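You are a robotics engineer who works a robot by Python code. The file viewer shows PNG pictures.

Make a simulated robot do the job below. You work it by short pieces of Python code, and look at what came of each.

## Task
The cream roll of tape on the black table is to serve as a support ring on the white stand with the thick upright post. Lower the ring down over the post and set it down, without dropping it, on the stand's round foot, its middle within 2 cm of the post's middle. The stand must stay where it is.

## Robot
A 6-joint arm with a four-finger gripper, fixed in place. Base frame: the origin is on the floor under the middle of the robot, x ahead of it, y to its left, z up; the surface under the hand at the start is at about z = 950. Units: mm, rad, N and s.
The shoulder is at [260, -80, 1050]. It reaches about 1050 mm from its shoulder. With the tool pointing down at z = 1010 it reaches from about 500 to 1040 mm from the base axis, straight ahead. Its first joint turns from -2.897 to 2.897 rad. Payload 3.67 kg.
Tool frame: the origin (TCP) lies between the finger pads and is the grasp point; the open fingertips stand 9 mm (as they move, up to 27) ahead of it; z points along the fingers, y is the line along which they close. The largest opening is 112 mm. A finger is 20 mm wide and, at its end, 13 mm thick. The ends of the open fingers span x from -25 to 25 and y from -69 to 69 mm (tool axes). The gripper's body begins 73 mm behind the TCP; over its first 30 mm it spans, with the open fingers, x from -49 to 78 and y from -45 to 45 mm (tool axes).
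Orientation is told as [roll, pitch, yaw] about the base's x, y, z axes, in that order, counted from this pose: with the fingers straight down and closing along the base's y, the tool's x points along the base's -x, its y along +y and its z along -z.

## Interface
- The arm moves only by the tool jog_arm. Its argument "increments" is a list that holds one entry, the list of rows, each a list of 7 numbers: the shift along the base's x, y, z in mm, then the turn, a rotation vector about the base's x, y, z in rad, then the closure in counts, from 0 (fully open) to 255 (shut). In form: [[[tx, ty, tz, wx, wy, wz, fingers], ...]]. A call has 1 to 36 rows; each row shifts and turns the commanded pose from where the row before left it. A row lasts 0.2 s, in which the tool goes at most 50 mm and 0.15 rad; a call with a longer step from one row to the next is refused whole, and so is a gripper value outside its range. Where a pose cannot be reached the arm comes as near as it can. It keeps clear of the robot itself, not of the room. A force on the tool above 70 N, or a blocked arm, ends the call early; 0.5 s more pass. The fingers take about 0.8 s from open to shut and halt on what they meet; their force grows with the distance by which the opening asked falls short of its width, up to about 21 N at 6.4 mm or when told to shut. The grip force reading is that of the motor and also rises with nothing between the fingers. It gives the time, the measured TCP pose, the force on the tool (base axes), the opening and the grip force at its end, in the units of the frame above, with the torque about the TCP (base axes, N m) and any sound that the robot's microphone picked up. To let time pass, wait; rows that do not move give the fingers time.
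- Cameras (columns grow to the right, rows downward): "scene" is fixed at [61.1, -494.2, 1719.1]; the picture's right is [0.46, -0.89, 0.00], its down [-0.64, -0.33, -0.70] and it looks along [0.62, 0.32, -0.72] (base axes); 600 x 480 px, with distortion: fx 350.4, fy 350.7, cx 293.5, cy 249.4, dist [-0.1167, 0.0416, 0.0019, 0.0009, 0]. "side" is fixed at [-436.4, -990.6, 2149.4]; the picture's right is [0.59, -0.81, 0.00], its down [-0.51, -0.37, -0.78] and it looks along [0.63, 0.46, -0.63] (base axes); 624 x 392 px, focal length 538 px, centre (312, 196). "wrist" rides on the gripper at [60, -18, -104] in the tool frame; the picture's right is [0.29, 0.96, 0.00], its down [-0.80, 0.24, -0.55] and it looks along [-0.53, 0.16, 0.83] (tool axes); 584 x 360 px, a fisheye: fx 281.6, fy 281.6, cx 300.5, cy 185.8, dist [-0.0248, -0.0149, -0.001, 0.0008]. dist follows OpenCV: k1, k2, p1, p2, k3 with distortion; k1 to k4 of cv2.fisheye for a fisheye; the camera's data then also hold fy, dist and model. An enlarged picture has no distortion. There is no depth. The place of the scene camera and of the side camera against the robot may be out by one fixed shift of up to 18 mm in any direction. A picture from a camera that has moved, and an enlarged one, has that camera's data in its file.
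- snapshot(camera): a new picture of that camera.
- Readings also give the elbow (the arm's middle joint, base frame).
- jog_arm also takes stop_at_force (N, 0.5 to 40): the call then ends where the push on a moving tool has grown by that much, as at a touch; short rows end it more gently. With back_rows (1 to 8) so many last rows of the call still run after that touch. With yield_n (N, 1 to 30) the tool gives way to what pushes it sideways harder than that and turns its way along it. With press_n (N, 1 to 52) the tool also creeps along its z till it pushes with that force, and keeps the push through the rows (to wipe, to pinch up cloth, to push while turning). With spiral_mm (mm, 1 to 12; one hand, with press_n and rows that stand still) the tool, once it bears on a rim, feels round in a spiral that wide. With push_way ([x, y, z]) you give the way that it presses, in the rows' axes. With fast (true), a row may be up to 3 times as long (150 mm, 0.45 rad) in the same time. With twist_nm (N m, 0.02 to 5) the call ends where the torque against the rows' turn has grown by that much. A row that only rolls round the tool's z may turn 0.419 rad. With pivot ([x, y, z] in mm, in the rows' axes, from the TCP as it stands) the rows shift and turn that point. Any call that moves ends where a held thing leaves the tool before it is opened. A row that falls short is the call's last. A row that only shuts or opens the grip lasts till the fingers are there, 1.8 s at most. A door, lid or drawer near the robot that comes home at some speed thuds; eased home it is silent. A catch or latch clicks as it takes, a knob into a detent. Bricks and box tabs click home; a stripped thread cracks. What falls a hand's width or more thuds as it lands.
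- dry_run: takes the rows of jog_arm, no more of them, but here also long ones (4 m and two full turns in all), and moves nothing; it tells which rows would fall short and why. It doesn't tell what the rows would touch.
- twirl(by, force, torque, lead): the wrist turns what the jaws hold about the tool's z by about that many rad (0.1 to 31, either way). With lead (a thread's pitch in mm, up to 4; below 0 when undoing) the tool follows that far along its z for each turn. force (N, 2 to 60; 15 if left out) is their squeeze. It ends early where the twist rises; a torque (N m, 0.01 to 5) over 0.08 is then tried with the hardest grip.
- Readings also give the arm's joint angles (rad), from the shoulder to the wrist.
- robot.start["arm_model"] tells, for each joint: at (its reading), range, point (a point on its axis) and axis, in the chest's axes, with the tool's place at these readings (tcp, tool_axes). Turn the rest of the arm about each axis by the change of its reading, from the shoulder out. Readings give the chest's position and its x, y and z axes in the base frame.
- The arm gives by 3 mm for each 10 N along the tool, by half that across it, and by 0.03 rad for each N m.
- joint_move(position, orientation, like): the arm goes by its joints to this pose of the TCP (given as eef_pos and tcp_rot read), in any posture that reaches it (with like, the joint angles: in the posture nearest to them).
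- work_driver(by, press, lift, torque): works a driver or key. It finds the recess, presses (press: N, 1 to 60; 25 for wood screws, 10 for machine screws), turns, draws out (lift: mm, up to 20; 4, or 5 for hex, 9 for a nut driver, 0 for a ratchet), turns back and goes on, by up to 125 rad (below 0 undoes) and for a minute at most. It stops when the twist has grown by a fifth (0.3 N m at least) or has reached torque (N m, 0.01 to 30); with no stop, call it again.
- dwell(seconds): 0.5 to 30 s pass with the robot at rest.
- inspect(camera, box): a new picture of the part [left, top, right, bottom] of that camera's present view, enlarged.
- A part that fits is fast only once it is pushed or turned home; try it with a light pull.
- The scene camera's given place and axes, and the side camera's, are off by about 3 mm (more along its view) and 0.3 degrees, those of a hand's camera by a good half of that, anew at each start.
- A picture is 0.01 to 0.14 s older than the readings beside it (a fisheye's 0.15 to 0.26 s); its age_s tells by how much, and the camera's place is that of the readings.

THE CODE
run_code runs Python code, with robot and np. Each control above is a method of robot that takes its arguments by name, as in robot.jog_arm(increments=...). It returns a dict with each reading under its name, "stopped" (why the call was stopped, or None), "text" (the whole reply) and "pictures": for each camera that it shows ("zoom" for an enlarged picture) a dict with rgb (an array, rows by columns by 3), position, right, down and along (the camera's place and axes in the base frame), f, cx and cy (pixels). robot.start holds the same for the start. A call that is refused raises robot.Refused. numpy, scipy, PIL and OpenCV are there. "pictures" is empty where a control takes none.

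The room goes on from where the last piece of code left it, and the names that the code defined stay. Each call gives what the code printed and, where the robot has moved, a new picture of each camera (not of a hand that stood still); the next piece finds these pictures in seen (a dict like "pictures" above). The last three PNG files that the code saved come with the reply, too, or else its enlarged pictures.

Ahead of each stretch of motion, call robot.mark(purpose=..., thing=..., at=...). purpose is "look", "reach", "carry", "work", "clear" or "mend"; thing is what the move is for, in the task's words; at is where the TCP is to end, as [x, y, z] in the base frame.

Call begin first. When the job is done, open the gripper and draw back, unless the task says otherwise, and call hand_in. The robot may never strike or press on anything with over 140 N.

Request:
begin()

```text
The code runs in /workdir/runs/start0.
time: 0.0
eef_pos: [599.9, 150.3, 1338.6]
tcp_rot: [-0.001, 0.001, 0.0]
wrist_force: [-0.3, -0.4, 0.3]
moment: [-0.02, -0.02, 0.02]
grip_width: 112.3
gripper_force: 0.1
joint angles: [-0.768, -0.002, 0.0, 1.403, 0.0, 1.738, 0.768]
elbow: [286.8, -51.3, 1476.6]
chest position: [261.4, -1.8, 1049.1]
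chest axes: [[1.0, -0.0002, -0.0013], [0.0002, 1.0, -0.0001], [0.0013, 0.0001, 1.0]]
at 0 s; pictures: scene, wrist, side
```

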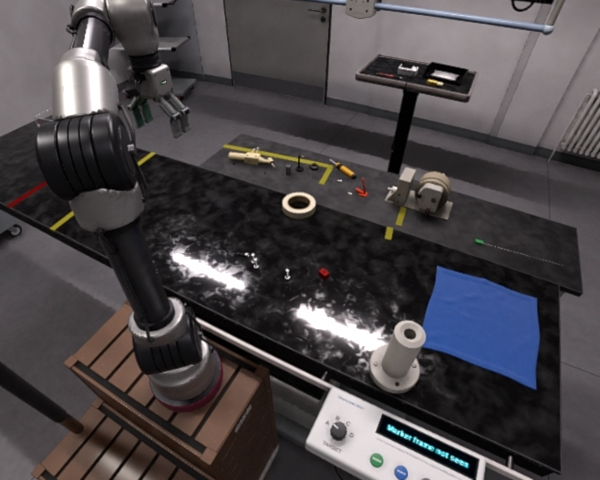

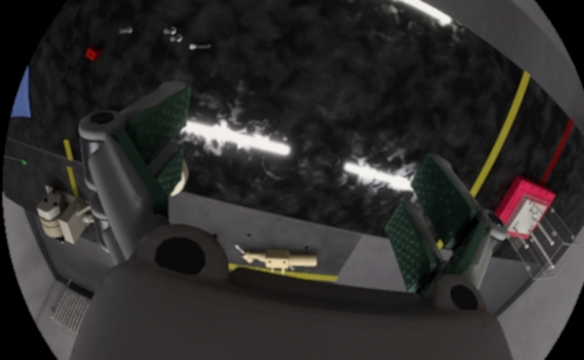

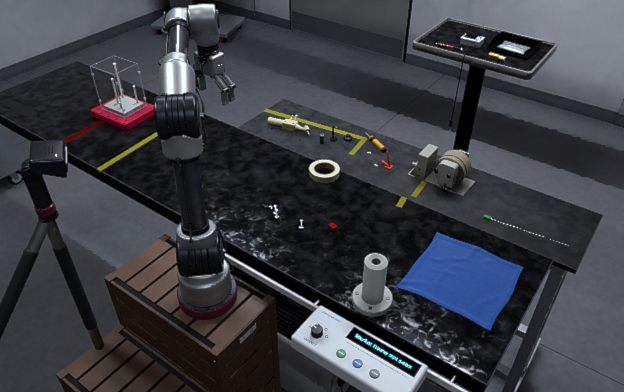

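```python
from PIL import Image
print(robot.start.keys())
print(robot.start['arm_model'])
for k,p in robot.start['pictures'].items():
    print(k,{a:b for a,b in p.items() if a!='rgb'})
Z={}
def insp(name,cam,box):
    r=robot.inspect(camera=cam,box=box)
    p=r['pictures']['zoom']; Z[name]=p
    Image.fromarray(p['rgb']).save(name+'.png')
    print(name,p['rgb'].shape,{a:b for a,b in p.items() if a!='rgb'})
    return p
insp('sc_tape','scene',[268,180,332,232])
insp('sc_stand','scene',[345,310,450,400])
insp('sd_tape','side',[296,150,352,192])
```

```text
dict_keys(['stopped', 'text', 'time', 'eef_pos', 'tcp_rot', 'wrist_force', 'moment', 'grip_width', 'gripper_force', 'joint angles', 'elbow', 'chest position', 'chest axes', 'pictures', 'arm_model'])
{'at': [-0.76777, -0.0014, 0.0, 1.40377, -0.00017, 1.7387, 0.76707], 'range': [[-2.86234, 2.86234], [-1.46608, 2.05949], [0.0, 0.0], [0.03491, 2.56563], [-2.86234, 2.86234], [-2.00713, 2.00713], [-3.00197, 3.00197]], 'point': [[-1.2, -80.1, -148.9], [-1.4, -80.1, 1.1], [-1.7, -80.3, 128.3], [26.5, -52.8, 425.2], [106.9, 25.0, 484.9], [336.1, 150.4, 528.1], [336.2, 150.4, 458.1]], 'axis': [[0.0013, 0.0001, -1.0], [-0.6946, 0.7194, -0.0008], [0.0, 0.0, 0.0], [-0.6946, 0.7194, -0.0008], [0.709, 0.6847, 0.1686], [-0.6946, 0.7194, -0.001], [0.0017, 0.0003, -1.0]], 'slides': [False, False, False, False, False, False, False], 'tcp': [336.5, 150.5, 291.6], 'tool_axes': [[-1.0, -0.0007, -0.0017], [-0.0007, 1.0, 0.0003], [0.0017, 0.0003, -1.0]]}
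scene {'position': array([  61.1, -494.2, 1719.1]), 'right': array([ 0.4624, -0.8866,  0.    ]), 'down': array([-0.6374, -0.3324, -0.6952]), 'along': array([ 0.6164,  0.3215, -0.7189]), 'f': 350.4, 'cx': 293.5, 'cy': 249.4, 'fy': 350.7, 'dist': array([-0.1167,  0.0416,  0.0019,  0.0009,  0.    ]), 'model': 'radial', 'age_s': 0.021}
wrist {'position': array([ 539.3,  132.9, 1443.9]), 'right': array([-2.889e-01,  9.574e-01,  3.000e-04]), 'down': array([0.7981, 0.2406, 0.5526]), 'along': array([ 0.5289,  0.1599, -0.8334]), 'f': 281.6, 'cx': 300.5, 'cy': 185.8, 'fy': 281.6, 'dist': array([-0.0248, -0.0149, -0.001 ,  0.0008]), 'model': 'fisheye', 'age_s': 0.172}
side {'position': array([-436.4, -990.6, 2149.4]), 'right': array([ 0.5886, -0.8085,  0.    ]), 'down': array([-0.5073, -0.3693, -0.7786]), 'along': array([ 0.6295,  0.4583, -0.6275]), 'f': 538.5, 'cx': 312.0, 'cy': 196.0, 'age_s': 0.029}
sc_tape (479, 600, 3) {'position': array([  61.1, -494.2, 1719.1]), 'right': array([ 0.4624, -0.8866,  0.    ]), 'down': array([-0.6374, -0.3324, -0.6952]), 'along': array([ 0.6164,  0.3215, -0.7189]), 'f': 3198.2, 'cx': 240.0, 'cy': 637.1, 'age_s': 0.021}
sc_stand (479, 600, 3) {'position': array([  61.1, -494.2, 1719.1]), 'right': array([ 0.4624, -0.8866,  0.    ]), 'down': array([-0.6374, -0.3324, -0.6952]), 'along': array([ 0.6164,  0.3215, -0.7189]), 'f': 1757.6, 'cx': -237.8, 'cy': -305.1, 'age_s': 0.021}
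sd_tape (392, 624, 3) {'position': array([-436.4, -990.6, 2149.4]), 'right': array([ 0.5886, -0.8085,  0.    ]), 'down': array([-0.5073, -0.3693, -0.7786]), 'along': array([ 0.6295,  0.4583, -0.6275]), 'f': 5026.1, 'cx': 200.0, 'cy': 429.3, 'age_s': 0.029}
at 0 s; pictures: sc_tape.png, sc_stand.png, sd_tape.png
```

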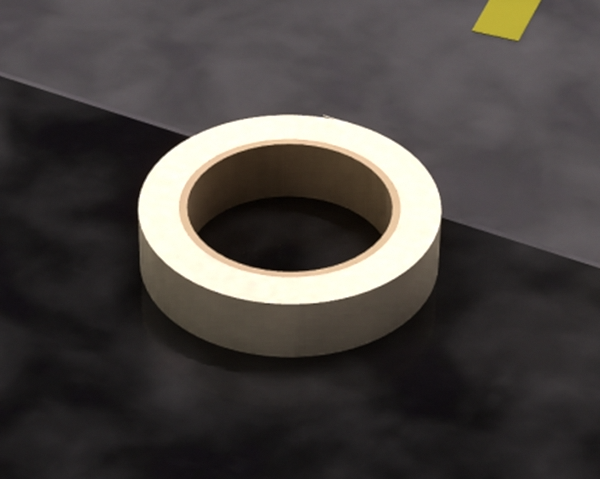

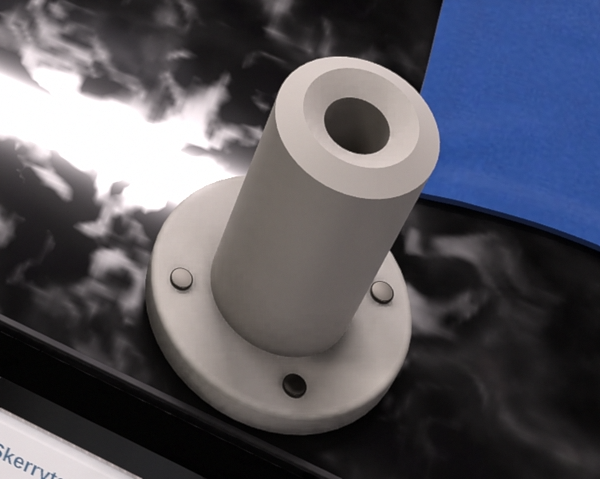

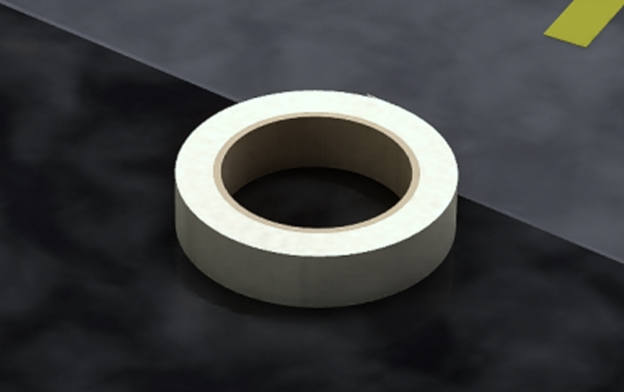

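```python
insp('sd_stand','side',[325,245,425,325])
insp('sc_hand','scene',[110,55,210,145])
insp('sd_hand','side',[175,40,255,110])
```

```text
sd_stand (392, 624, 3) {'position': array([-436.4, -990.6, 2149.4]), 'right': array([ 0.5886, -0.8085,  0.    ]), 'down': array([-0.5073, -0.3693, -0.7786]), 'along': array([ 0.6295,  0.4583, -0.6275]), 'f': 2638.7, 'cx': 3.3, 'cy': -240.1, 'age_s': 0.029}
sc_hand (479, 600, 3) {'position': array([  61.1, -494.2, 1719.1]), 'right': array([ 0.4624, -0.8866,  0.    ]), 'down': array([-0.6374, -0.3324, -0.6952]), 'along': array([ 0.6164,  0.3215, -0.7189]), 'f': 1655.7, 'cx': 964.0, 'cy': 981.2, 'age_s': 0.021}
sd_hand (392, 624, 3) {'position': array([-436.4, -990.6, 2149.4]), 'right': array([ 0.5886, -0.8085,  0.    ]), 'down': array([-0.5073, -0.3693, -0.7786]), 'along': array([ 0.6295,  0.4583, -0.6275]), 'f': 3015.6, 'cx': 855.2, 'cy': 873.6, 'age_s': 0.029}
at 0 s; pictures: sd_stand.png, sc_hand.png, sd_hand.png
```

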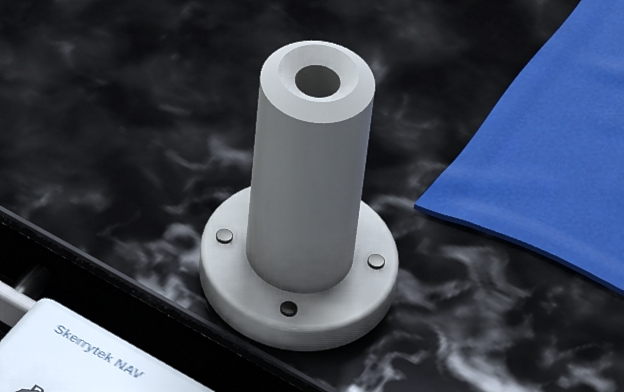

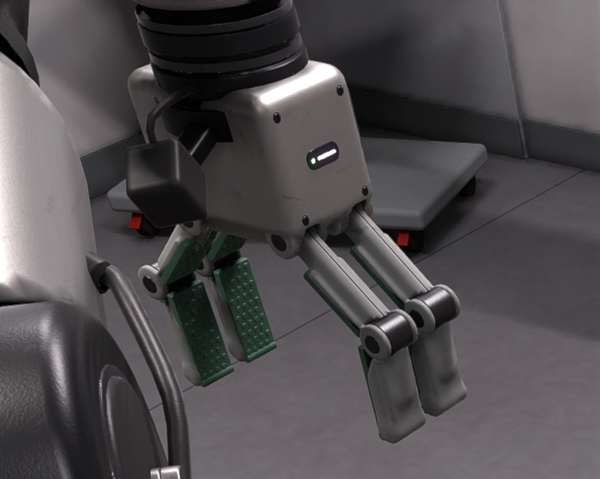

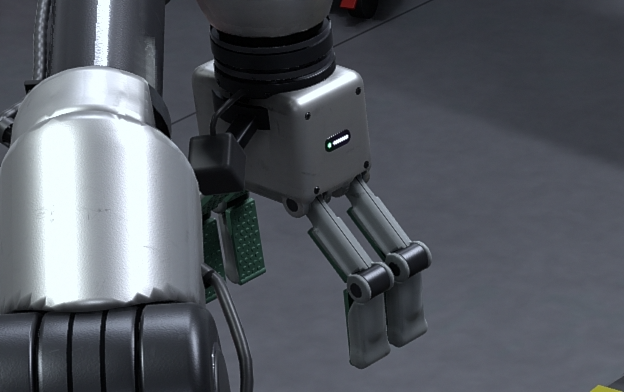

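```python
import cv2
from scipy.optimize import least_squares
from scipy.spatial.transform import Rotation as Rot
def Rm(p): return np.array([p['right'],p['down'],p['along']])
def proj(p,P):
    P=np.atleast_2d(P).astype(float); c=(P-p['position'])@Rm(p).T
    x=c[:,0]/c[:,2]; y=c[:,1]/c[:,2]; fy=p.get('fy',p['f'])
    m=p.get('model')
    if m=='radial':
        k1,k2,p1,p2,k3=p['dist']; r2=x*x+y*y; s=1+k1*r2+k2*r2**2+k3*r2**3
        x,y=x*s+2*p1*x*y+p2*(r2+2*x*x), y*s+p1*(r2+2*y*y)+2*p2*x*y
    elif m=='fisheye':
        rr=np.hypot(c[:,0],c[:,1]); th=np.arctan2(rr,c[:,2]); k=p['dist']
        td=th*(1+k[0]*th**2+k[1]*th**4+k[2]*th**6+k[3]*th**8)
        x,y=td*c[:,0]/rr, td*c[:,1]/rr
    return np.c_[p['f']*x+p['cx'],fy*y+p['cy']]
def ray(p,uv):
    fy=p.get('fy',p['f']); m=p.get('model')
    K=np.array([[p['f'],0,p['cx']],[0,fy,p['cy']],[0,0,1.]])
    q=np.array(uv,float).reshape(-1,1,2)
    if m=='radial': n=cv2.undistortPoints(q,K,np.array(p['dist'])).reshape(2)
    elif m=='fisheye': n=cv2.fisheye.undistortPoints(q,K,np.array(p['dist'])).reshape(2)
    else: n=np.array([(uv[0]-p['cx'])/p['f'],(uv[1]-p['cy'])/fy])
    d=np.array([n[0],n[1],1])@Rm(p); return d/np.linalg.norm(d)
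def onz(p,uv,z):
    d=ray(p,uv); return p['position']+d*(z-p['position'][2])/d[2]
def tri(obs):
    A=np.zeros((3,3));b=np.zeros(3)
    for p,uv in obs:
        d=ray(p,uv);M=np.eye(3)-np.outer(d,d);A+=M;b+=M@p['position']
    X=np.linalg.solve(A,b)
    return X,[np.linalg.norm(np.cross(X-p['position'],ray(p,uv))) for p,uv in obs]
np.set_printoptions(precision=2,suppress=True)
print('ring top',tri([(Z['sc_tape'],(290,207)),(Z['sd_tape'],(316.5,172))]))
print('screwL',tri([(Z['sc_stand'],(181,277)),(Z['sd_stand'],(224,235))]))
print('screwR',tri([(Z['sc_stand'],(382,291)),(Z['sd_stand'],(376,260))]))
print('screwF',tri([(Z['sc_stand'],(294,384)),(Z['sd_stand'],(288.5,308))]))
print('hole',tri([(Z['sc_stand'],(357,125.5)),(Z['sd_stand'],(317.5,81))]))
print('yellow',tri([(Z['sc_tape'],(472,31)),(Z['sd_tape'],(544,34))]),tri([(Z['sc_tape'],(519,40)),(Z['sd_tape'],(586,47))]))
for k in ['sc_tape','sd_tape','sc_stand','sd_stand']:
    im=Image.fromarray(Z[k]['rgb']); im.resize((im.width*2,im.height*2),Image.LANCZOS).save(k+'_2.png')
```

```text
ring top (array([892.38, -80.81, 984.3 ]), [np.float64(1.4170183076589709), np.float64(1.4170183076589131)])
screwL (array([ 465.77, -493.62,  971.92]), [np.float64(1.0882504939259534), np.float64(1.0882504939255335)])
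screwR (array([ 499.92, -574.94,  973.64]), [np.float64(0.9370077697542667), np.float64(0.9370077697543372)])
screwF (array([ 441.78, -551.85,  971.72]), [np.float64(1.028305381720076), np.float64(1.0283053817200913)])
hole (array([ 481.56, -534.89, 1111.32]), [np.float64(0.9229243829735808), np.float64(0.9229243829736388)])
yellow (array([1063.92,  -77.52,  953.73]), [np.float64(1.146318111529388), np.float64(1.1463181115297894)]) (array([1064.62,  -97.98,  955.29]), [np.float64(1.3893857231867508), np.float64(1.3893857231872513)])
at 0 s; pictures: sd_tape_2.png, sc_stand_2.png, sd_stand_2.png
```

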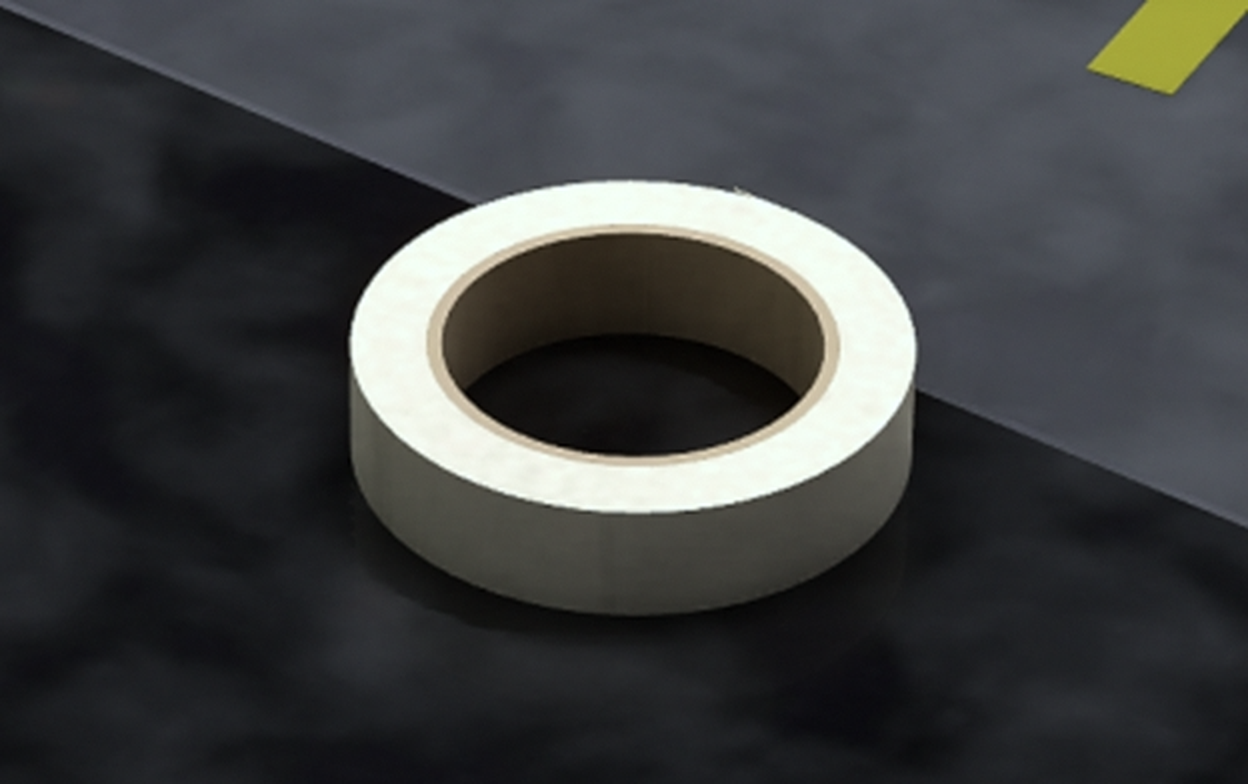

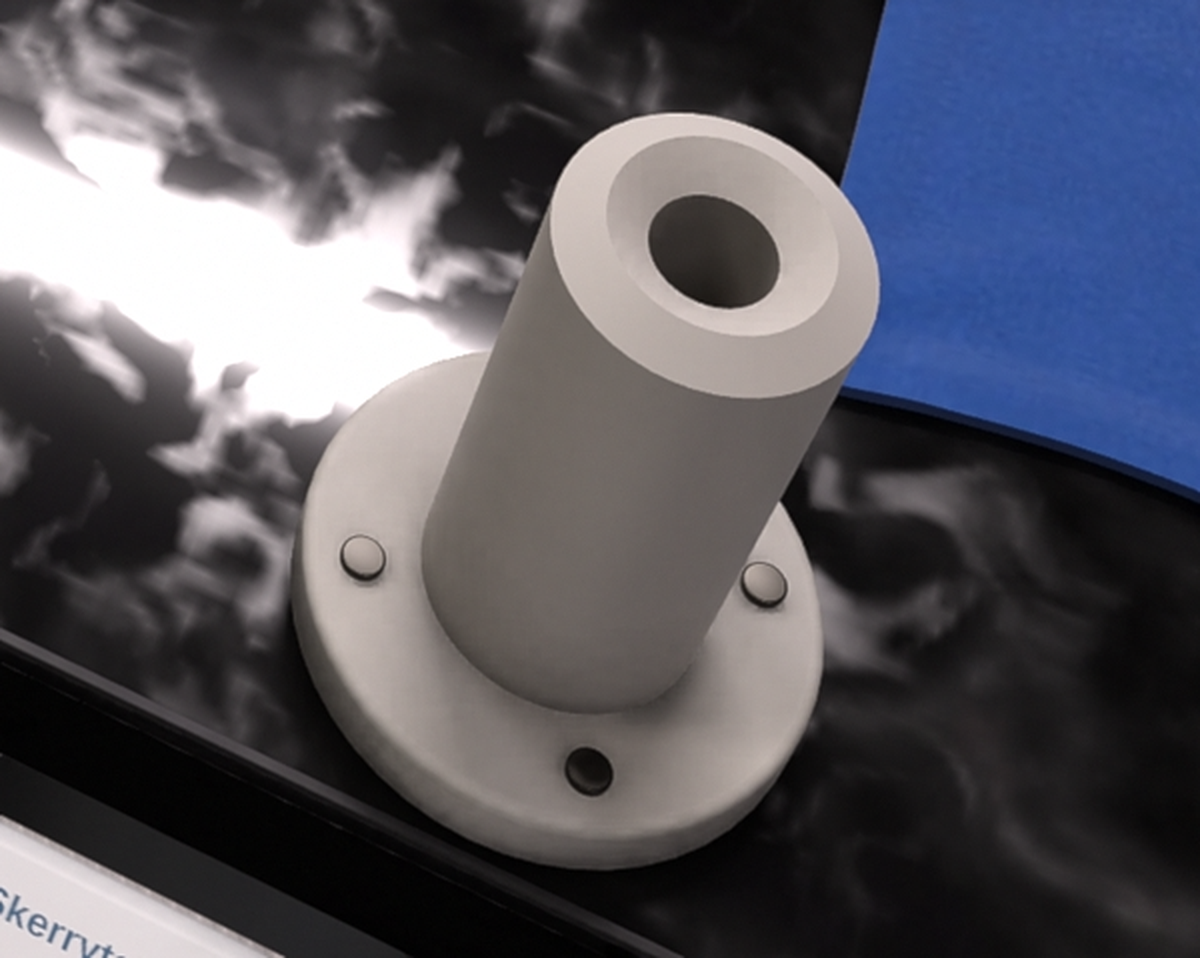

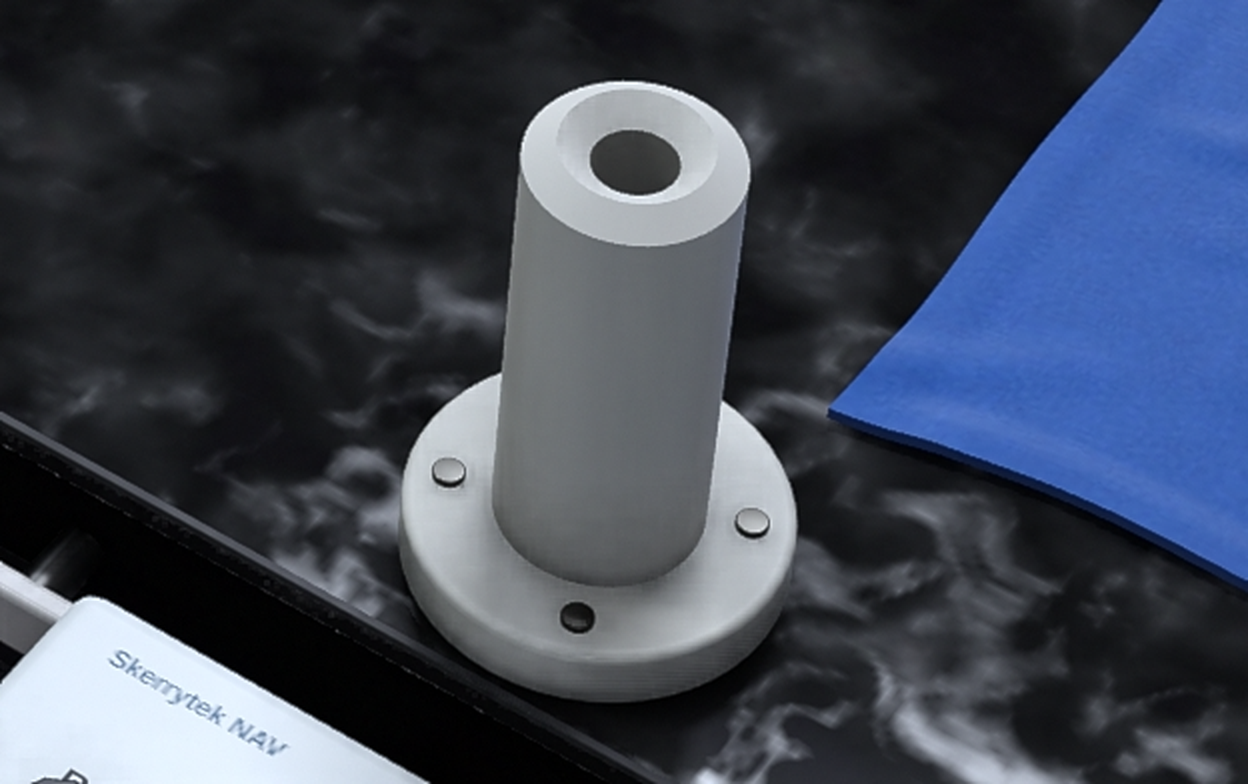

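```python
def fitc(p,pts,z):
    P=np.array([onz(p,q,z) for q in pts])[:,:2]
    s=least_squares(lambda v:np.linalg.norm(P-v[:2],axis=1)-v[2],[*P.mean(0),30])
    return s.x,np.abs(s.fun).max()
h=lambda L:[((a+.5)/2-.5,(b+.5)/2-.5) for a,b in L]
print('ring outer sd',fitc(Z['sd_tape'],h([(350,343),(917,347),(633,180),(635,513)]),980))
print('ring inner sd',fitc(Z['sd_tape'],h([(442,342),(825,346),(633,232),(635,457)]),980))
print('ring outer sc',fitc(Z['sc_tape'],[(138,209),(441,210),(290,114),(290,304)],980))
print('ring inner sc',fitc(Z['sc_tape'],[(187,207),(392,208),(290,143.5),(290,272)],980))
for z in (950,953,956):
    print(z,'ring bottom front', onz(Z['sc_tape'],(290,357),z), onz(Z['sc_tape'],(290,304),980), onz(Z['sd_tape'],(317,307),z), onz(Z['sd_tape'],(317,256),980))
print('post top sc',fitc(Z['sc_stand'],h([(551,220),(680,112),(879,285),(750,398),(600,330),(830,175)]),1111))
print('post top sd',fitc(Z['sd_stand'],h([(520,160),(750,170),(640,246),(560,222),(720,222)]),1111))
print('post bot sc',fitc(Z['sc_stand'],h([(422,560),(450,635),(520,697),(590,712),(660,695)]),970))
print('post bot sd',fitc(Z['sd_stand'],h([(492,505),(520,558),(600,585),(680,563),(705,525)]),970))
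print('foot sc',fitc(Z['sc_stand'],h([(480,352),(350,412),(303,520),(822,650),(790,515)]),969))
print('foot sd',fitc(Z['sd_stand'],h([(500,374),(420,435),(402,490),(797,520),(725,404)]),969))
print('foot bot sd',fitc(Z['sd_stand'],h([(400,550),(450,645),(610,702),(740,650),(792,570)]),952))
print('foot bot sc',fitc(Z['sc_stand'],h([(292,600),(350,735),(470,835),(610,869),(740,825)]),952))
insp('w_small','wrist',[70,10,230,80])
insp('sc_small','scene',[235,235,340,295])
insp('sd_small','side',[255,190,345,245])
```

```text
ring outer sd (array([895.57, -77.92,  56.11]), np.float64(0.012528544405206787))
ring inner sd (array([895.58, -77.93,  37.91]), np.float64(3.051250195795774e-05))
ring outer sc (array([899.91, -77.32,  56.05]), np.float64(0.07980463359732681))
ring inner sc (array([899.67, -77.45,  37.92]), np.float64(0.0489991648229946))
950 ring bottom front [ 855.26 -100.6   950.  ] [ 849.96 -102.91  980.  ] [ 855.62 -106.72  950.  ] [ 849.89 -110.2   980.  ]
953 ring bottom front [ 852.16 -102.13  953.  ] [ 849.96 -102.91  980.  ] [ 852.38 -108.93  953.  ] [ 849.89 -110.2   980.  ]
956 ring bottom front [ 849.06 -103.67  956.  ] [ 849.96 -102.91  980.  ] [ 849.15 -111.14  956.  ] [ 849.89 -110.2   980.  ]
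post top sc (array([ 483.22, -535.14,   31.23]), np.float64(0.3234637436637193))
post top sd (array([ 480.66, -534.22,   31.19]), np.float64(0.3849585337826582))
post bot sc (array([ 483.72, -535.55,   31.15]), np.float64(0.30516049454947947))
post bot sd (array([ 481.39, -533.92,   31.13]), np.float64(0.6890084196639066))
foot sc (array([ 482.97, -535.14,   57.09]), np.float64(0.41368435415330396))
foot sd (array([ 480.41, -534.76,   56.99]), np.float64(0.1267988748191371))
foot bot sd (array([ 480.87, -533.7 ,   56.85]), np.float64(1.7786288816263678))
foot bot sc (array([ 484.99, -536.02,   58.35]), np.float64(0.21588322208412336))
w_small (584, 584, 3) {'position': array([ 539.3,  132.9, 1443.9]), 'right': array([-0.29,  0.96,  0.  ]), 'down': array([0.8 , 0.24, 0.55]), 'along': array([ 0.53,  0.16, -0.83]), 'f': 475.1, 'cx': 712.4, 'cy': 660.2, 'age_s': 0.172}
sc_small (479, 600, 3) {'position': array([  61.1, -494.2, 1719.1]), 'right': array([ 0.46, -0.89,  0.  ]), 'down': array([-0.64, -0.33, -0.7 ]), 'along': array([ 0.62,  0.32, -0.72]), 'f': 1993.7, 'cx': 334.4, 'cy': 150.1, 'age_s': 0.021}
sd_small (392, 624, 3) {'position': array([-436.4, -990.6, 2149.4]), 'right': array([ 0.59, -0.81,  0.  ]), 'down': array([-0.51, -0.37, -0.78]), 'along': array([ 0.63,  0.46, -0.63]), 'f': 3733.6, 'cx': 395.2, 'cy': 46.9, 'age_s': 0.029}
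at 0 s; pictures: w_small.png, sc_small.png, sd_small.png
```

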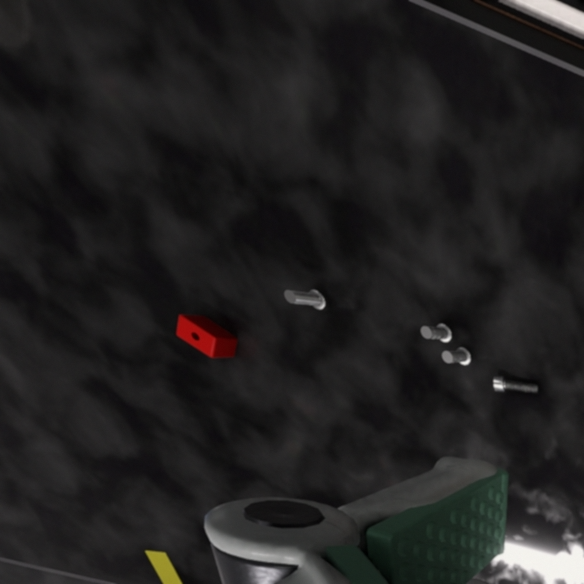

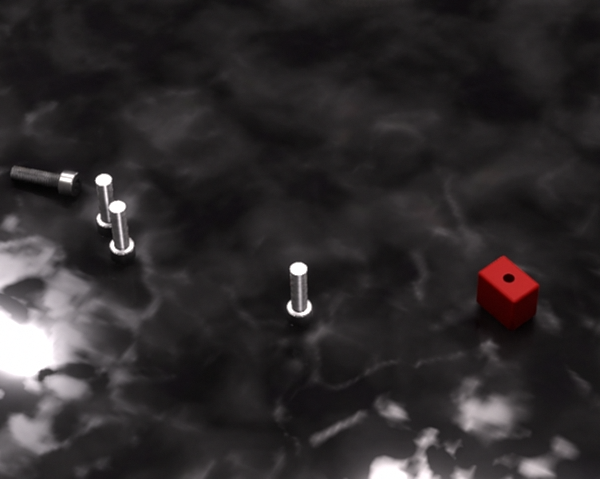

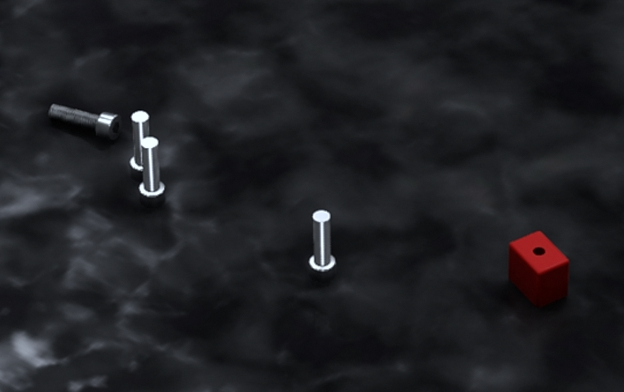

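```python
pairs=[((509,278),(539,251),(195.5,336)),((298.5,268.5),(321.5,215.5),(289,297)),((117.5,206.5),(150,142),(426,332)),((104,179.5),(140,116.5),(447.5,357))]
PW=[]
for a,b,c in pairs:
    X,e=tri([(Z['sc_small'],a),(Z['sd_small'],b)]); print(X,e[0],onz(Z['w_small'],c,X[2]),onz(Z['w_small'],c,X[2]-5))
insp('w_fL','wrist',[90,70,220,210])
insp('w_fR','wrist',[370,140,510,300])
insp('sc_fing','scene',[125,92,195,142])
```

```text
[ 660.25 -276.97  974.47] 1.338679844034503 [ 655.07 -272.6   974.47] [ 656.3  -276.92  969.47]
[ 609.48 -187.55  986.18] 1.252674458723006 [ 603.52 -186.76  986.18] [ 604.22 -190.26  981.18]
[605.78 -86.82 983.47] 1.1987091723758274 [596.78 -88.14 983.47] [597.41 -90.54 978.47]
[618.06 -70.93 983.53] 1.4549932279300681 [609.41 -71.81 983.53] [610.17 -74.03 978.53]
w_fL (584, 584, 3) {'position': array([ 539.3,  132.9, 1443.9]), 'right': array([-0.29,  0.96,  0.  ]), 'down': array([0.8 , 0.24, 0.55]), 'along': array([ 0.53,  0.16, -0.83]), 'f': 768.6, 'cx': 810.9, 'cy': 472.6, 'age_s': 0.172}
w_fR (584, 584, 3) {'position': array([ 539.3,  132.9, 1443.9]), 'right': array([-0.29,  0.96,  0.  ]), 'down': array([0.8 , 0.24, 0.55]), 'along': array([ 0.53,  0.16, -0.83]), 'f': 739.6, 'cx': -188.0, 'cy': 159.2, 'age_s': 0.172}
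sc_fing (479, 600, 3) {'position': array([  61.1, -494.2, 1719.1]), 'right': array([ 0.46, -0.89,  0.  ]), 'down': array([-0.64, -0.33, -0.7 ]), 'along': array([ 0.62,  0.32, -0.72]), 'f': 2744.4, 'cx': 1389.1, 'cy': 1318.1, 'age_s': 0.021}
at 0 s; pictures: w_fL.png, w_fR.png, sc_fing.png
```

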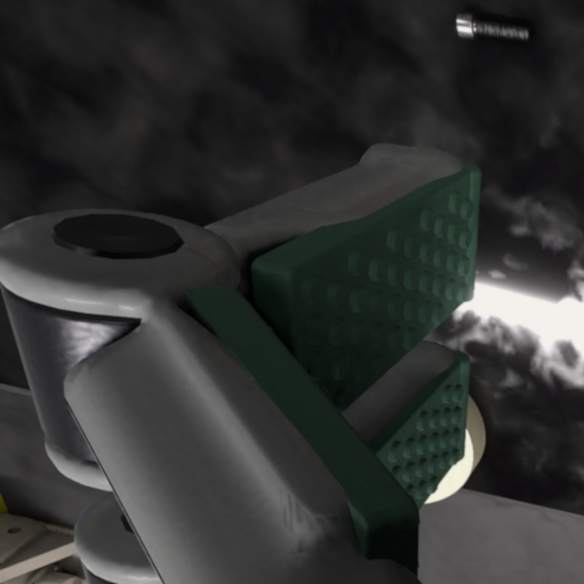

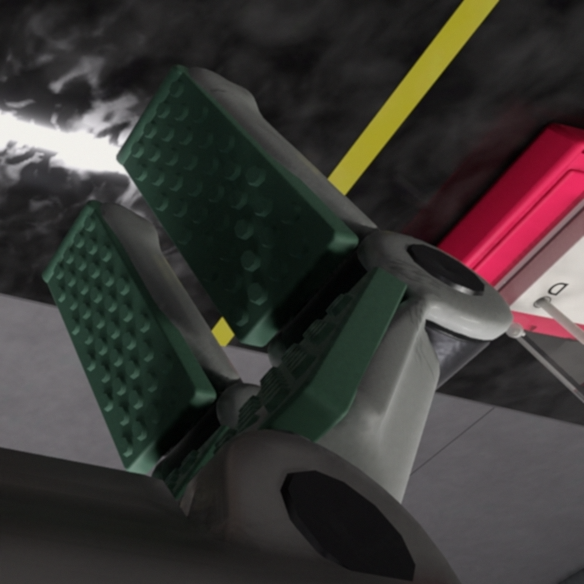

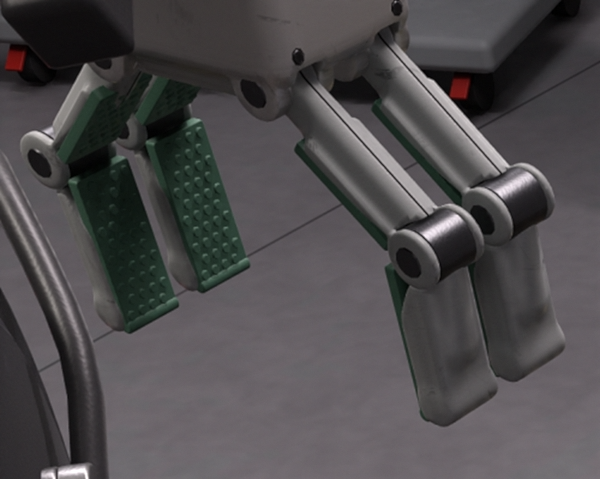

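```python
R0=np.diag([-1.,1,-1])
def Rtool(rpy): return Rot.from_euler('xyz',rpy).as_matrix()@R0
def rpy_of(R): return Rot.from_matrix(R@R0.T).as_euler('xyz')
st=robot.start
Rs=Rtool(st['tcp_rot']); ps=np.array(st['eef_pos'])
def onplane(p,uv,P0,n):
    d=ray(p,uv); return p['position']+d*((P0-p['position'])@n)/(d@n)
def tool_on_y(p,uv,y,R=Rs,t=ps): return R.T@(onplane(p,uv,t+R[:,1]*y,R[:,1])-t)
for uv in [(180,67),(118,158),(91,201),(43,277),(350,245),(240,340),(130,470),(207,402)]: print('R',uv,tool_on_y(Z['w_fR'],uv,56.15))
for uv in [(479,168),(473,295),(469,360),(464,455),(290,265)]: print('L',uv,tool_on_y(Z['w_fL'],uv,-56.15))
tips=np.array([[25,56,9],[5,56,9],[-5,56,9],[-25,56,9]])
print(proj(Z['sc_fing'],ps+tips@Rs.T),'seen (130,331),(178,306),(201,291),(249,266)')
print(proj(Z['sd_hand'],ps+tips@Rs.T),'seen .. (239,284),(266,271)')
print(tri([(Z['sc_fing'],(201,291)),(Z['sd_hand'],(239,284))]),ps+Rs@tips[2])
print(tri([(Z['sc_fing'],(249,266)),(Z['sd_hand'],(266,271))]),ps+Rs@tips[3])

am=st['arm_model']; CH=np.array(st['chest axes']).T; CP=np.array(st['chest position'])
def fk(q,pts=False):
    R=np.eye(3);t=np.zeros(3);J=[]
    for i in range(7):
        a=np.array(am['axis'][i]);p=np.array(am['point'][i]);J.append(CP+CH@(R@p+t))
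        if np.linalg.norm(a)<.5: continue
        Ri=Rot.from_rotvec(a/np.linalg.norm(a)*(q[i]-am['at'][i])).as_matrix()
        t=R@(p-Ri@p)+t;R=R@Ri
    P=CP+CH@(R@np.array(am['tcp'])+t);RR=CH@R@np.array(am['tool_axes']).T
    return (P,RR,np.array(J)) if pts else (P,RR)
print(fk(st['joint angles']))
def ik(P,R,q0):
    idx=[0,1,3,4,5,6]
    def f(v):
        q=np.zeros(7);q[idx]=v;p,r=fk(q);return np.r_[p-P,300*Rot.from_matrix(r@R.T).as_rotvec()]
    s=least_squares(f,np.array(q0)[idx]);q=np.zeros(7);q[idx]=s.x;return q,np.abs(s.fun).max()
def Rlean(az,th,up=True):
    az,th=np.radians([az,th]);d=np.array([np.cos(az),np.sin(az),0]);k=np.array([0,0,1.])
    z=d*np.sin(th)-k*np.cos(th);x=d*np.cos(th)+k*np.sin(th)
    if not up:x=-x
    return np.c_[x,np.cross(z,x),z]
def walk(q,P0,Ra,P1,Rb,n=12,pr=True):
    w=Rot.from_matrix(Rb@Ra.T).as_rotvec()
    print('turn',np.linalg.norm(w))
    for i in range(1,n+1):
        s=i/n;q,e=ik(P0+(P1-P0)*s,Rot.from_rotvec(w*s).as_matrix()@Ra,q)
        if pr and i%2==0:print(q,round(e,2))
    return q
for az in (-70,-95):
    q=walk(st['joint angles'],ps,Rs,np.array([885,-65,980.]),Rlean(az,65))
    q=walk(q,np.array([885,-65,1100.]),Rlean(az,65),np.array([483,-522,1170.]),Rlean(-110,65))
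    q=walk(q,np.array([483,-522,1170.]),Rlean(-110,65),np.array([483,-522,995.]),Rlean(-110,65),4)
    print(fk(q,True)[2])
```

```text
R (180, 67) [25.94 56.15  4.11]
R (118, 158) [ 6.58 56.15  5.07]
R (91, 201) [-3.37 56.15  4.97]
R (43, 277) [-23.09  56.15   4.85]
R (350, 245) [ 26.41  56.15 -41.32]
R (240, 340) [  7.61  56.15 -38.87]
R (130, 470) [-20.33  56.15 -39.62]
R (207, 402) [ -1.81  56.15 -41.42]
L (479, 168) [ 23.11 -56.15  11.72]
L (473, 295) [  2.86 -56.15  12.45]
L (469, 360) [ -8.96 -56.15  12.42]
L (464, 455) [-28.88 -56.15  12.83]
L (290, 265) [ 25.06 -56.15 -36.53]
[[108.7  351.38]
 [158.06 323.79]
 [182.2  310.3 ]
 [229.43 283.91]] seen (130,331),(178,306),(201,291),(249,266)
[[194.37 311.64]
 [219.97 297.93]
 [232.63 291.16]
 [257.67 277.75]] seen .. (239,284),(266,271)
(array([ 617.25,  212.46, 1327.95]), [np.float64(1.4297987894620747), np.float64(1.4297987894620279)]) [ 604.89  206.29 1329.54]
(array([ 632.9 ,  206.14, 1331.18]), [np.float64(1.0720206137921884), np.float64(1.072020613792152)]) [ 624.89  206.29 1329.52]
(array([ 598.3 ,  148.84, 1340.76]), array([[-1.,  0.,  0.],
       [ 0.,  1.,  0.],
       [-0.,  0., -1.]]))
turn 2.1308699196206087
[-0.68  0.13  0.    1.44 -0.09  1.77  0.39] 0.0
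[-0.62  0.26  0.    1.5  -0.25  1.73  0.06] 0.0
[-0.59  0.38  0.    1.59 -0.44  1.64 -0.21] 0.0
[-0.55  0.49  0.    1.69 -0.67  1.51 -0.41] 0.0
[-0.49  0.6   0.    1.79 -0.94  1.36 -0.53] 0.0
[-0.41  0.71  0.    1.88 -1.28  1.23 -0.58] 0.0
turn 0.6981317007977319
[-0.33  0.4   0.    2.02 -1.2   1.31 -0.75] 0.0
[-0.22  0.27  0.    2.18 -1.21  1.3  -0.71] 0.0
[-0.06  0.16  0.    2.31 -1.25  1.27 -0.71] 0.0
[ 0.15  0.07  0.    2.39 -1.31  1.22 -0.74] 0.0
[ 0.4   0.02  0.    2.42 -1.39  1.14 -0.78] 0.0
[ 0.66  0.01  0.    2.38 -1.48  1.05 -0.84] 0.0
turn 0.0
[ 0.69  0.16  0.    2.49 -1.65  1.03 -0.55] 0.0
[ 0.72  0.36  0.    2.54 -1.82  1.06 -0.26] 0.0
[[ 259.99  -81.91  900.21]
 [ 260.    -81.91 1050.21]
 [ 293.14 -111.24 1169.47]
 [ 398.73 -204.6  1433.73]
 [ 449.75 -249.59 1326.71]
 [ 556.36 -320.6  1094.94]
 [ 534.66 -380.22 1065.38]]
turn 1.7985110772837072
[-0.65  0.14  0.    1.42 -0.04  1.78  0.43] 0.0
[-0.58  0.29  0.    1.44 -0.15  1.79  0.13] 0.0
[-0.53  0.44  0.    1.45 -0.31  1.77 -0.13] 0.0
[-0.49  0.6   0.    1.47 -0.49  1.72 -0.34] 0.0
[-0.45  0.74  0.    1.48 -0.7   1.64 -0.52] 0.0
[-0.4   0.89  0.    1.49 -0.93  1.56 -0.65] 0.0
turn 0.26179938779914935
[-0.32  0.56  0.    1.74 -0.95  1.59 -0.74] 0.0
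[-0.21  0.4   0.    1.98 -1.    1.5  -0.7 ] 0.0
[-0.06  0.25  0.    2.17 -1.08  1.42 -0.7 ] 0.0
[ 0.13  0.13  0.    2.3  -1.19  1.32 -0.73] 0.0
[ 0.38  0.05  0.    2.38 -1.33  1.2  -0.78] 0.0
[ 0.66  0.01  0.    2.38 -1.48  1.05 -0.84] 0.0
turn 0.0
[ 0.69  0.16  0.    2.49 -1.65  1.03 -0.55] 0.0
[ 0.72  0.36  0.    2.54 -1.82  1.06 -0.26] 0.0
[[ 259.99  -81.91  900.21]
 [ 260.    -81.91 1050.21]
 [ 293.14 -111.24 1169.47]
 [ 398.73 -204.6  1433.73]
 [ 449.75 -249.59 1326.71]
 [ 556.36 -320.6  1094.94]
 [ 534.66 -380.22 1065.38]]
at 0 s; pictures: none, as the robot has not moved
```

```python
cur=dict(p=ps.copy(),R=Rs.copy())
def upd(r):
    cur['p']=np.array(r['eef_pos'],float);cur['R']=Rtool(r['tcp_rot']);cur['r']=r
    print(r['text'])
def bez(C,s):
    C=[np.array(c,float) for c in C]
    while len(C)>1:C=[a+(b-a)*s for a,b in zip(C[:-1],C[1:])]
    return C[0]
def rows_to(C,R1,n,g,p0=None,Ra=None,rot_end=1.0,rot_start=0.0):
    p0=cur['p'] if p0 is None else p0;Ra=cur['R'] if Ra is None else Ra
    w=Rot.from_matrix(R1@Ra.T).as_rotvec();sm=lambda t:3*t*t-2*t**3
    T=np.linspace(0,1,n+1);P=np.array([bez([p0]+list(C),sm(t)) for t in T]);A=sm(np.clip((T-rot_start)/(rot_end-rot_start),0,1))
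    rows=[[*map(float,P[i+1]-P[i]),*map(float,w*(A[i+1]-A[i])),g] for i in range(n)]
    a=np.array(rows);print('max step',np.linalg.norm(a[:,:3],axis=1).max(),np.linalg.norm(a[:,3:6],axis=1).max())
    return rows
TH=66
Rg=Rlean(-90,TH)
pre=np.array([886,-20,1012.])
rows=rows_to([[860,70,1130],pre],Rg,21,0)
d=robot.dry_run(increments=[rows]);print(d['text'])
```

```text
max step 36.33964165094109 0.13354207073163532
every row is in reach
at 0 s; pictures: scene, wrist, side
```

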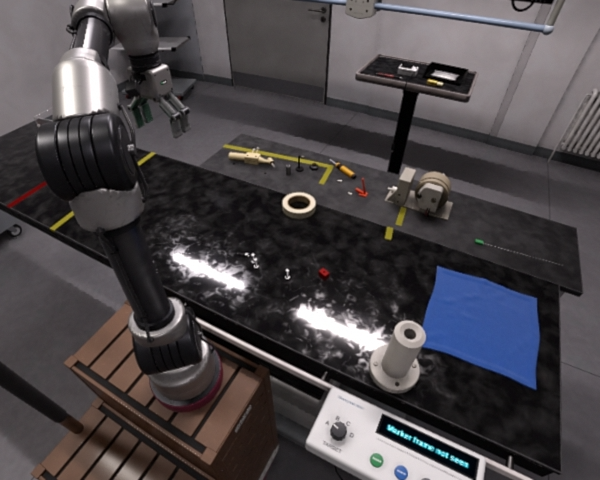

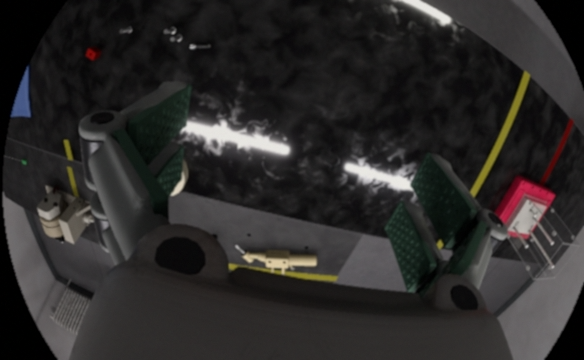

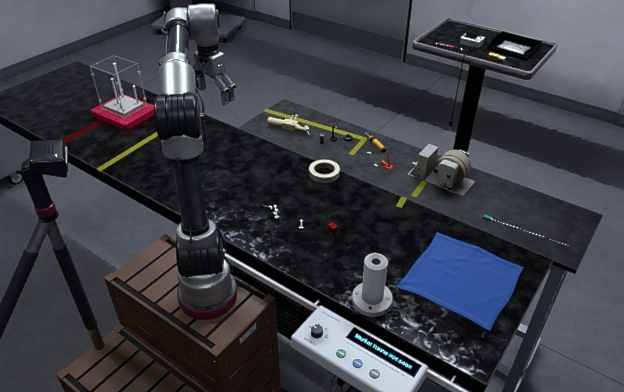

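```python
robot.mark(purpose='reach',thing='cream roll of tape',at=[886,-79,981])
upd(robot.jog_arm(increments=[rows]))
print(rpy_of(Rg))
insp('w_ring','wrist',[150,10,460,300])
insp('sc_pre','scene',[235,150,335,230])
insp('sd_pre','side',[255,125,350,190])
```

```text
time: 5.3
eef_pos: [883.8, -17.9, 1013.3]
tcp_rot: [0.009, 1.148, 1.58]
wrist_force: [0.1, -0.5, 0.5]
moment: [0.04, 0.01, 0.04]
grip_width: 112.3
gripper_force: 0.0
joint angles: [-0.478, 0.84, 0.0, 1.494, -0.944, 1.593, -0.698]
elbow: [564.0, 78.1, 1303.5]
joints allow a turn about the tool's z of: [3.665, -2.269]
chest position: [261.8, -1.5, 1049.0]
chest axes: [[1.0, 0.0, -0.0017], [0.0, 1.0, -0.0004], [0.0017, 0.0004, 1.0]]
[0.   1.15 1.57]
w_ring (584, 584, 3) {'position': array([ 902.9,   50.6, 1110.7]), 'right': array([-0.96, -0.12,  0.27]), 'down': array([-0.24,  0.83, -0.5 ]), 'along': array([-0.16, -0.54, -0.82]), 'f': 383.9, 'cx': 280.2, 'cy': 363.5, 'age_s': 0.173}
sc_pre (479, 600, 3) {'position': array([  61.1, -494.2, 1719.1]), 'right': array([ 0.46, -0.89,  0.  ]), 'down': array([-0.64, -0.33, -0.7 ]), 'along': array([ 0.62,  0.32, -0.72]), 'f': 2061.1, 'cx': 351.0, 'cy': 592.6, 'age_s': 0.022}
sd_pre (392, 624, 3) {'position': array([-436.4, -990.6, 2149.4]), 'right': array([ 0.59, -0.81,  0.  ]), 'down': array([-0.51, -0.37, -0.78]), 'along': array([ 0.63,  0.46, -0.63]), 'f': 3247.6, 'cx': 369.3, 'cy': 428.2, 'age_s': 0.029}
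at 5 s; pictures: scene, wrist, side, w_ring.png, sc_pre.png, sd_pre.png
```

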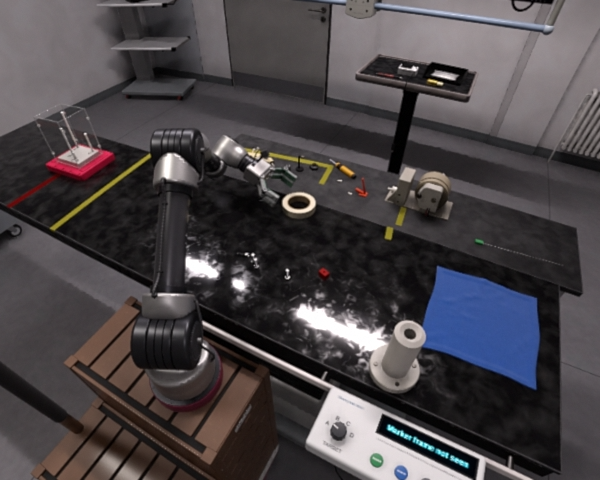

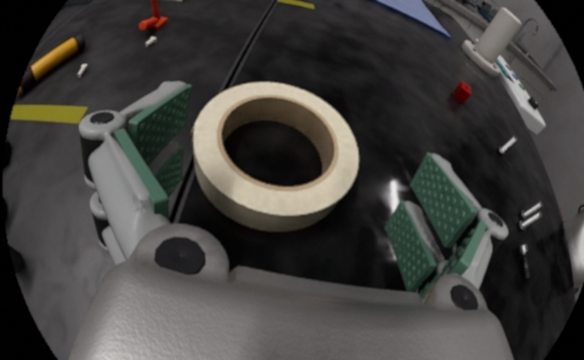

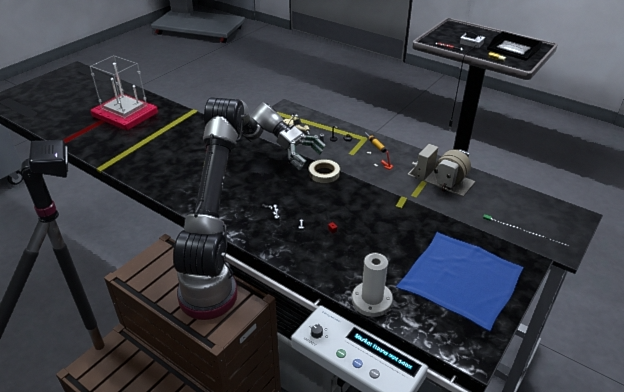

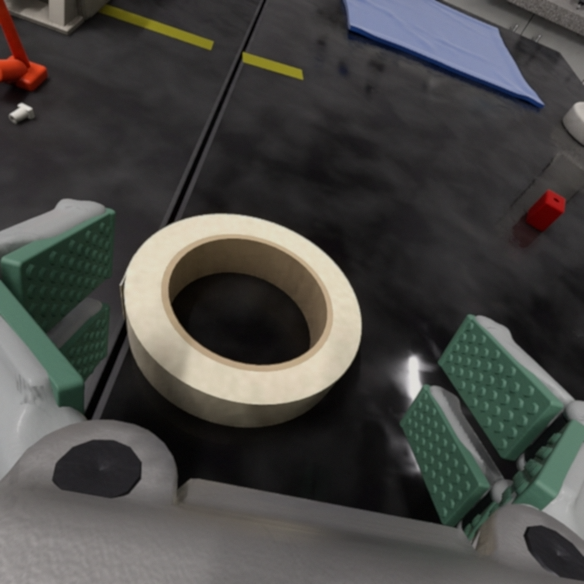

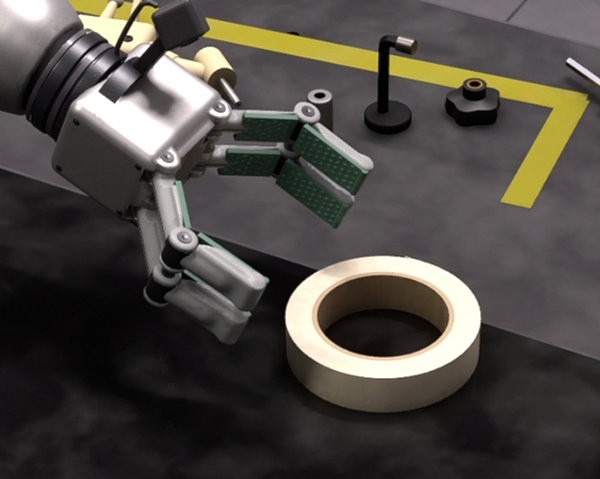

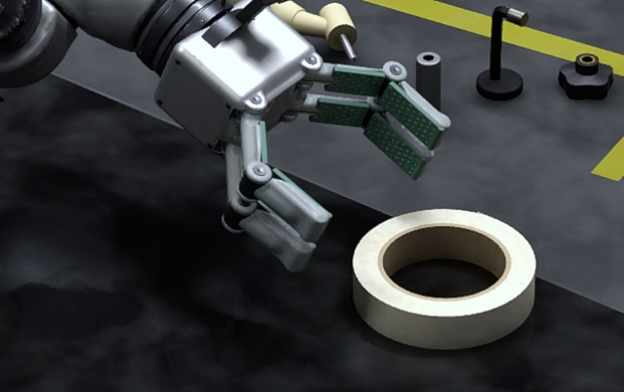

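```python
from scipy.ndimage import map_coordinates, gaussian_filter
cmd=dict(p=pre.copy(),R=Rg.copy())
p_pre,R_pre=cur['p'].copy(),cur['R'].copy()
# wrist camera offset from the pad corners
obs=[('w_fR',(180,67),(24.6,1)),('w_fR',(118,158),(5,1)),('w_fR',(91,201),(-5,1)),('w_fR',(43,277),(-24.6,1)),
     ('w_fL',(479,168),(24.6,-1)),('w_fL',(473,295),(5,-1)),('w_fL',(469,360),(-5,-1)),('w_fL',(464,455),(-24.6,-1))]
def f(v):
    return np.r_[np.concatenate([proj(Z[k],ps+Rs@(np.array([x,s*56.15,v[3]])-v[:3]))[0]-uv for k,uv,(x,s) in obs]),(v[3]-8.5)*2,v[2]*.6]
s=least_squares(f,[0,0,0,9]);print(s.x,s.fun);dW=s.x[:3]
def fixw(p,R):
    q=dict(p);q['position']=p['position']+R@dW;return q
def circ(c,r,A,Rc=np.eye(3)): return np.array(c)+(np.c_[r*np.cos(A),r*np.sin(A),0*A])@Rc.T
def edges(p,c,r,A,win=5,Rc=np.eye(3),thr=4):
    g=gaussian_filter(p['rgb'].astype(float).mean(2),0.7)
    U=proj(p,circ(c,r,A,Rc));Tn=proj(p,circ(c,r,A+1e-3,Rc))-U;Tn/=np.linalg.norm(Tn,axis=1)[:,None];N=np.c_[-Tn[:,1],Tn[:,0]]
    S=np.arange(-win,win+.01,.1);out=[]
    for u,n in zip(U,N):
        Q=u+S[:,None]*n;v=map_coordinates(g,[Q[:,1],Q[:,0]],order=3,mode='nearest');d=np.abs(np.gradient(v,.1));i=d.argmax()
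        if 0<i<len(S)-1 and d[i]>thr: out.append(Q[i])
    return np.array(out)
def fitr(p,pts,z):
    P=np.array([onz(p,q,z) for q in pts])[:,:2]
    s=least_squares(lambda v:np.linalg.norm(P-v[:2],axis=1)-v[2],[*P.mean(0),30],loss='cauchy',f_scale=.2)
    return s.x,np.median(np.abs(s.fun))
W=fixw(Z['w_ring'],R_pre)
zt=977
c0,_=fitc(W,[(124,290),(225,213),(362,325),(265,404)],zt);c1,_=fitc(W,[(169,290),(230,237),(327,312),(262,365)],zt);print(c0,c1)
A=np.linspace(0,2*np.pi,60,endpoint=False)
Eo=edges(W,[*c0[:2],zt],c0[2],A,3);Ei=edges(W,[*c1[:2],zt],c1[2],A,3)
for z in (973,975,977,979):
    o=fitr(W,Eo,z);i=fitr(W,Ei,z)
    zb=least_squares(lambda v:[np.linalg.norm(onz(W,(250,427),v[0])[:2]-o[0][:2])-o[0][2]],[950]).x
    zb2=least_squares(lambda v:[np.linalg.norm(onz(W,(230,273),v[0])[:2]-i[0][:2])-i[0][2]],[950]).x
    print(z,o,i,zb,zb2)
for k,c in (('sc_tape',[899.8,-77.4,980]),('sd_tape',[895.6,-77.9,980])):
    print(k,fitr(Z[k],edges(Z[k],c,56.1,A,3),980),fitr(Z[k],edges(Z[k],c,37.9,A,3),980))
for a,b,t in [((335,227),(416,180),(-25,-56,9)),((372,167),(449,126),(25,-56,9)),((269,280),(332,216),(25,56,9))]:
    X,e=tri([(Z['sc_pre'],a),(Z['sd_pre'],b)]);print(X,X-(p_pre+R_pre@np.array(t)))
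insp('w_stand','wrist',[445,0,545,110])
```

```text
[-0.1  -1.71  1.27  8.39] [-2.48  0.95  0.44  2.53  0.66  1.49  1.63 -0.82  1.38 -0.5  -0.49  2.2
  0.02 -5.11 -1.03 -0.39 -0.23  0.76]
[895.49 -71.21  54.75] [895.61 -71.29  36.98]
973 (array([895.48, -74.61,  56.31]), np.float64(0.02881514511593153)) (array([895.54, -74.52,  37.84]), np.float64(0.048211659293716735)) [947.9] [947.]
975 (array([895.61, -72.8 ,  55.49]), np.float64(0.028383355839874724)) (array([895.67, -72.71,  37.29]), np.float64(0.047514476012853635)) [950.27] [949.38]
977 (array([895.75, -70.99,  54.66]), np.float64(0.027951160746322756)) (array([895.8 , -70.9 ,  36.74]), np.float64(0.04681684594144997)) [952.63] [951.76]
979 (array([895.88, -69.18,  53.84]), np.float64(0.027518621987216108)) (array([895.94, -69.09,  36.18]), np.float64(0.04611878439806816)) [955.] [954.14]
sc_tape (array([899.83, -77.3 ,  55.99]), np.float64(0.044935177473956145)) (array([899.81, -77.31,  37.81]), np.float64(0.06186282125513998))
sd_tape (array([895.51, -77.76,  55.96]), np.float64(0.055555709341224)) (array([895.5 , -77.79,  37.81]), np.float64(0.04762579927938404))
[942.12 -23.72 994.31] [ 2.42 -7.93  7.71]
[ 940.85  -48.66 1045.03] [  0.96 -12.35  12.83]
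[ 824.48  -46.12 1042.93] [-3.41 -9.7  10.32]
w_stand (584, 584, 3) {'position': array([ 902.9,   50.6, 1110.7]), 'right': array([-0.96, -0.12,  0.27]), 'down': array([-0.24,  0.83, -0.5 ]), 'along': array([-0.16, -0.54, -0.82]), 'f': 318.0, 'cx': -98.1, 'cy': 681.8, 'age_s': 0.173}
at 5 s; pictures: w_stand.png
```

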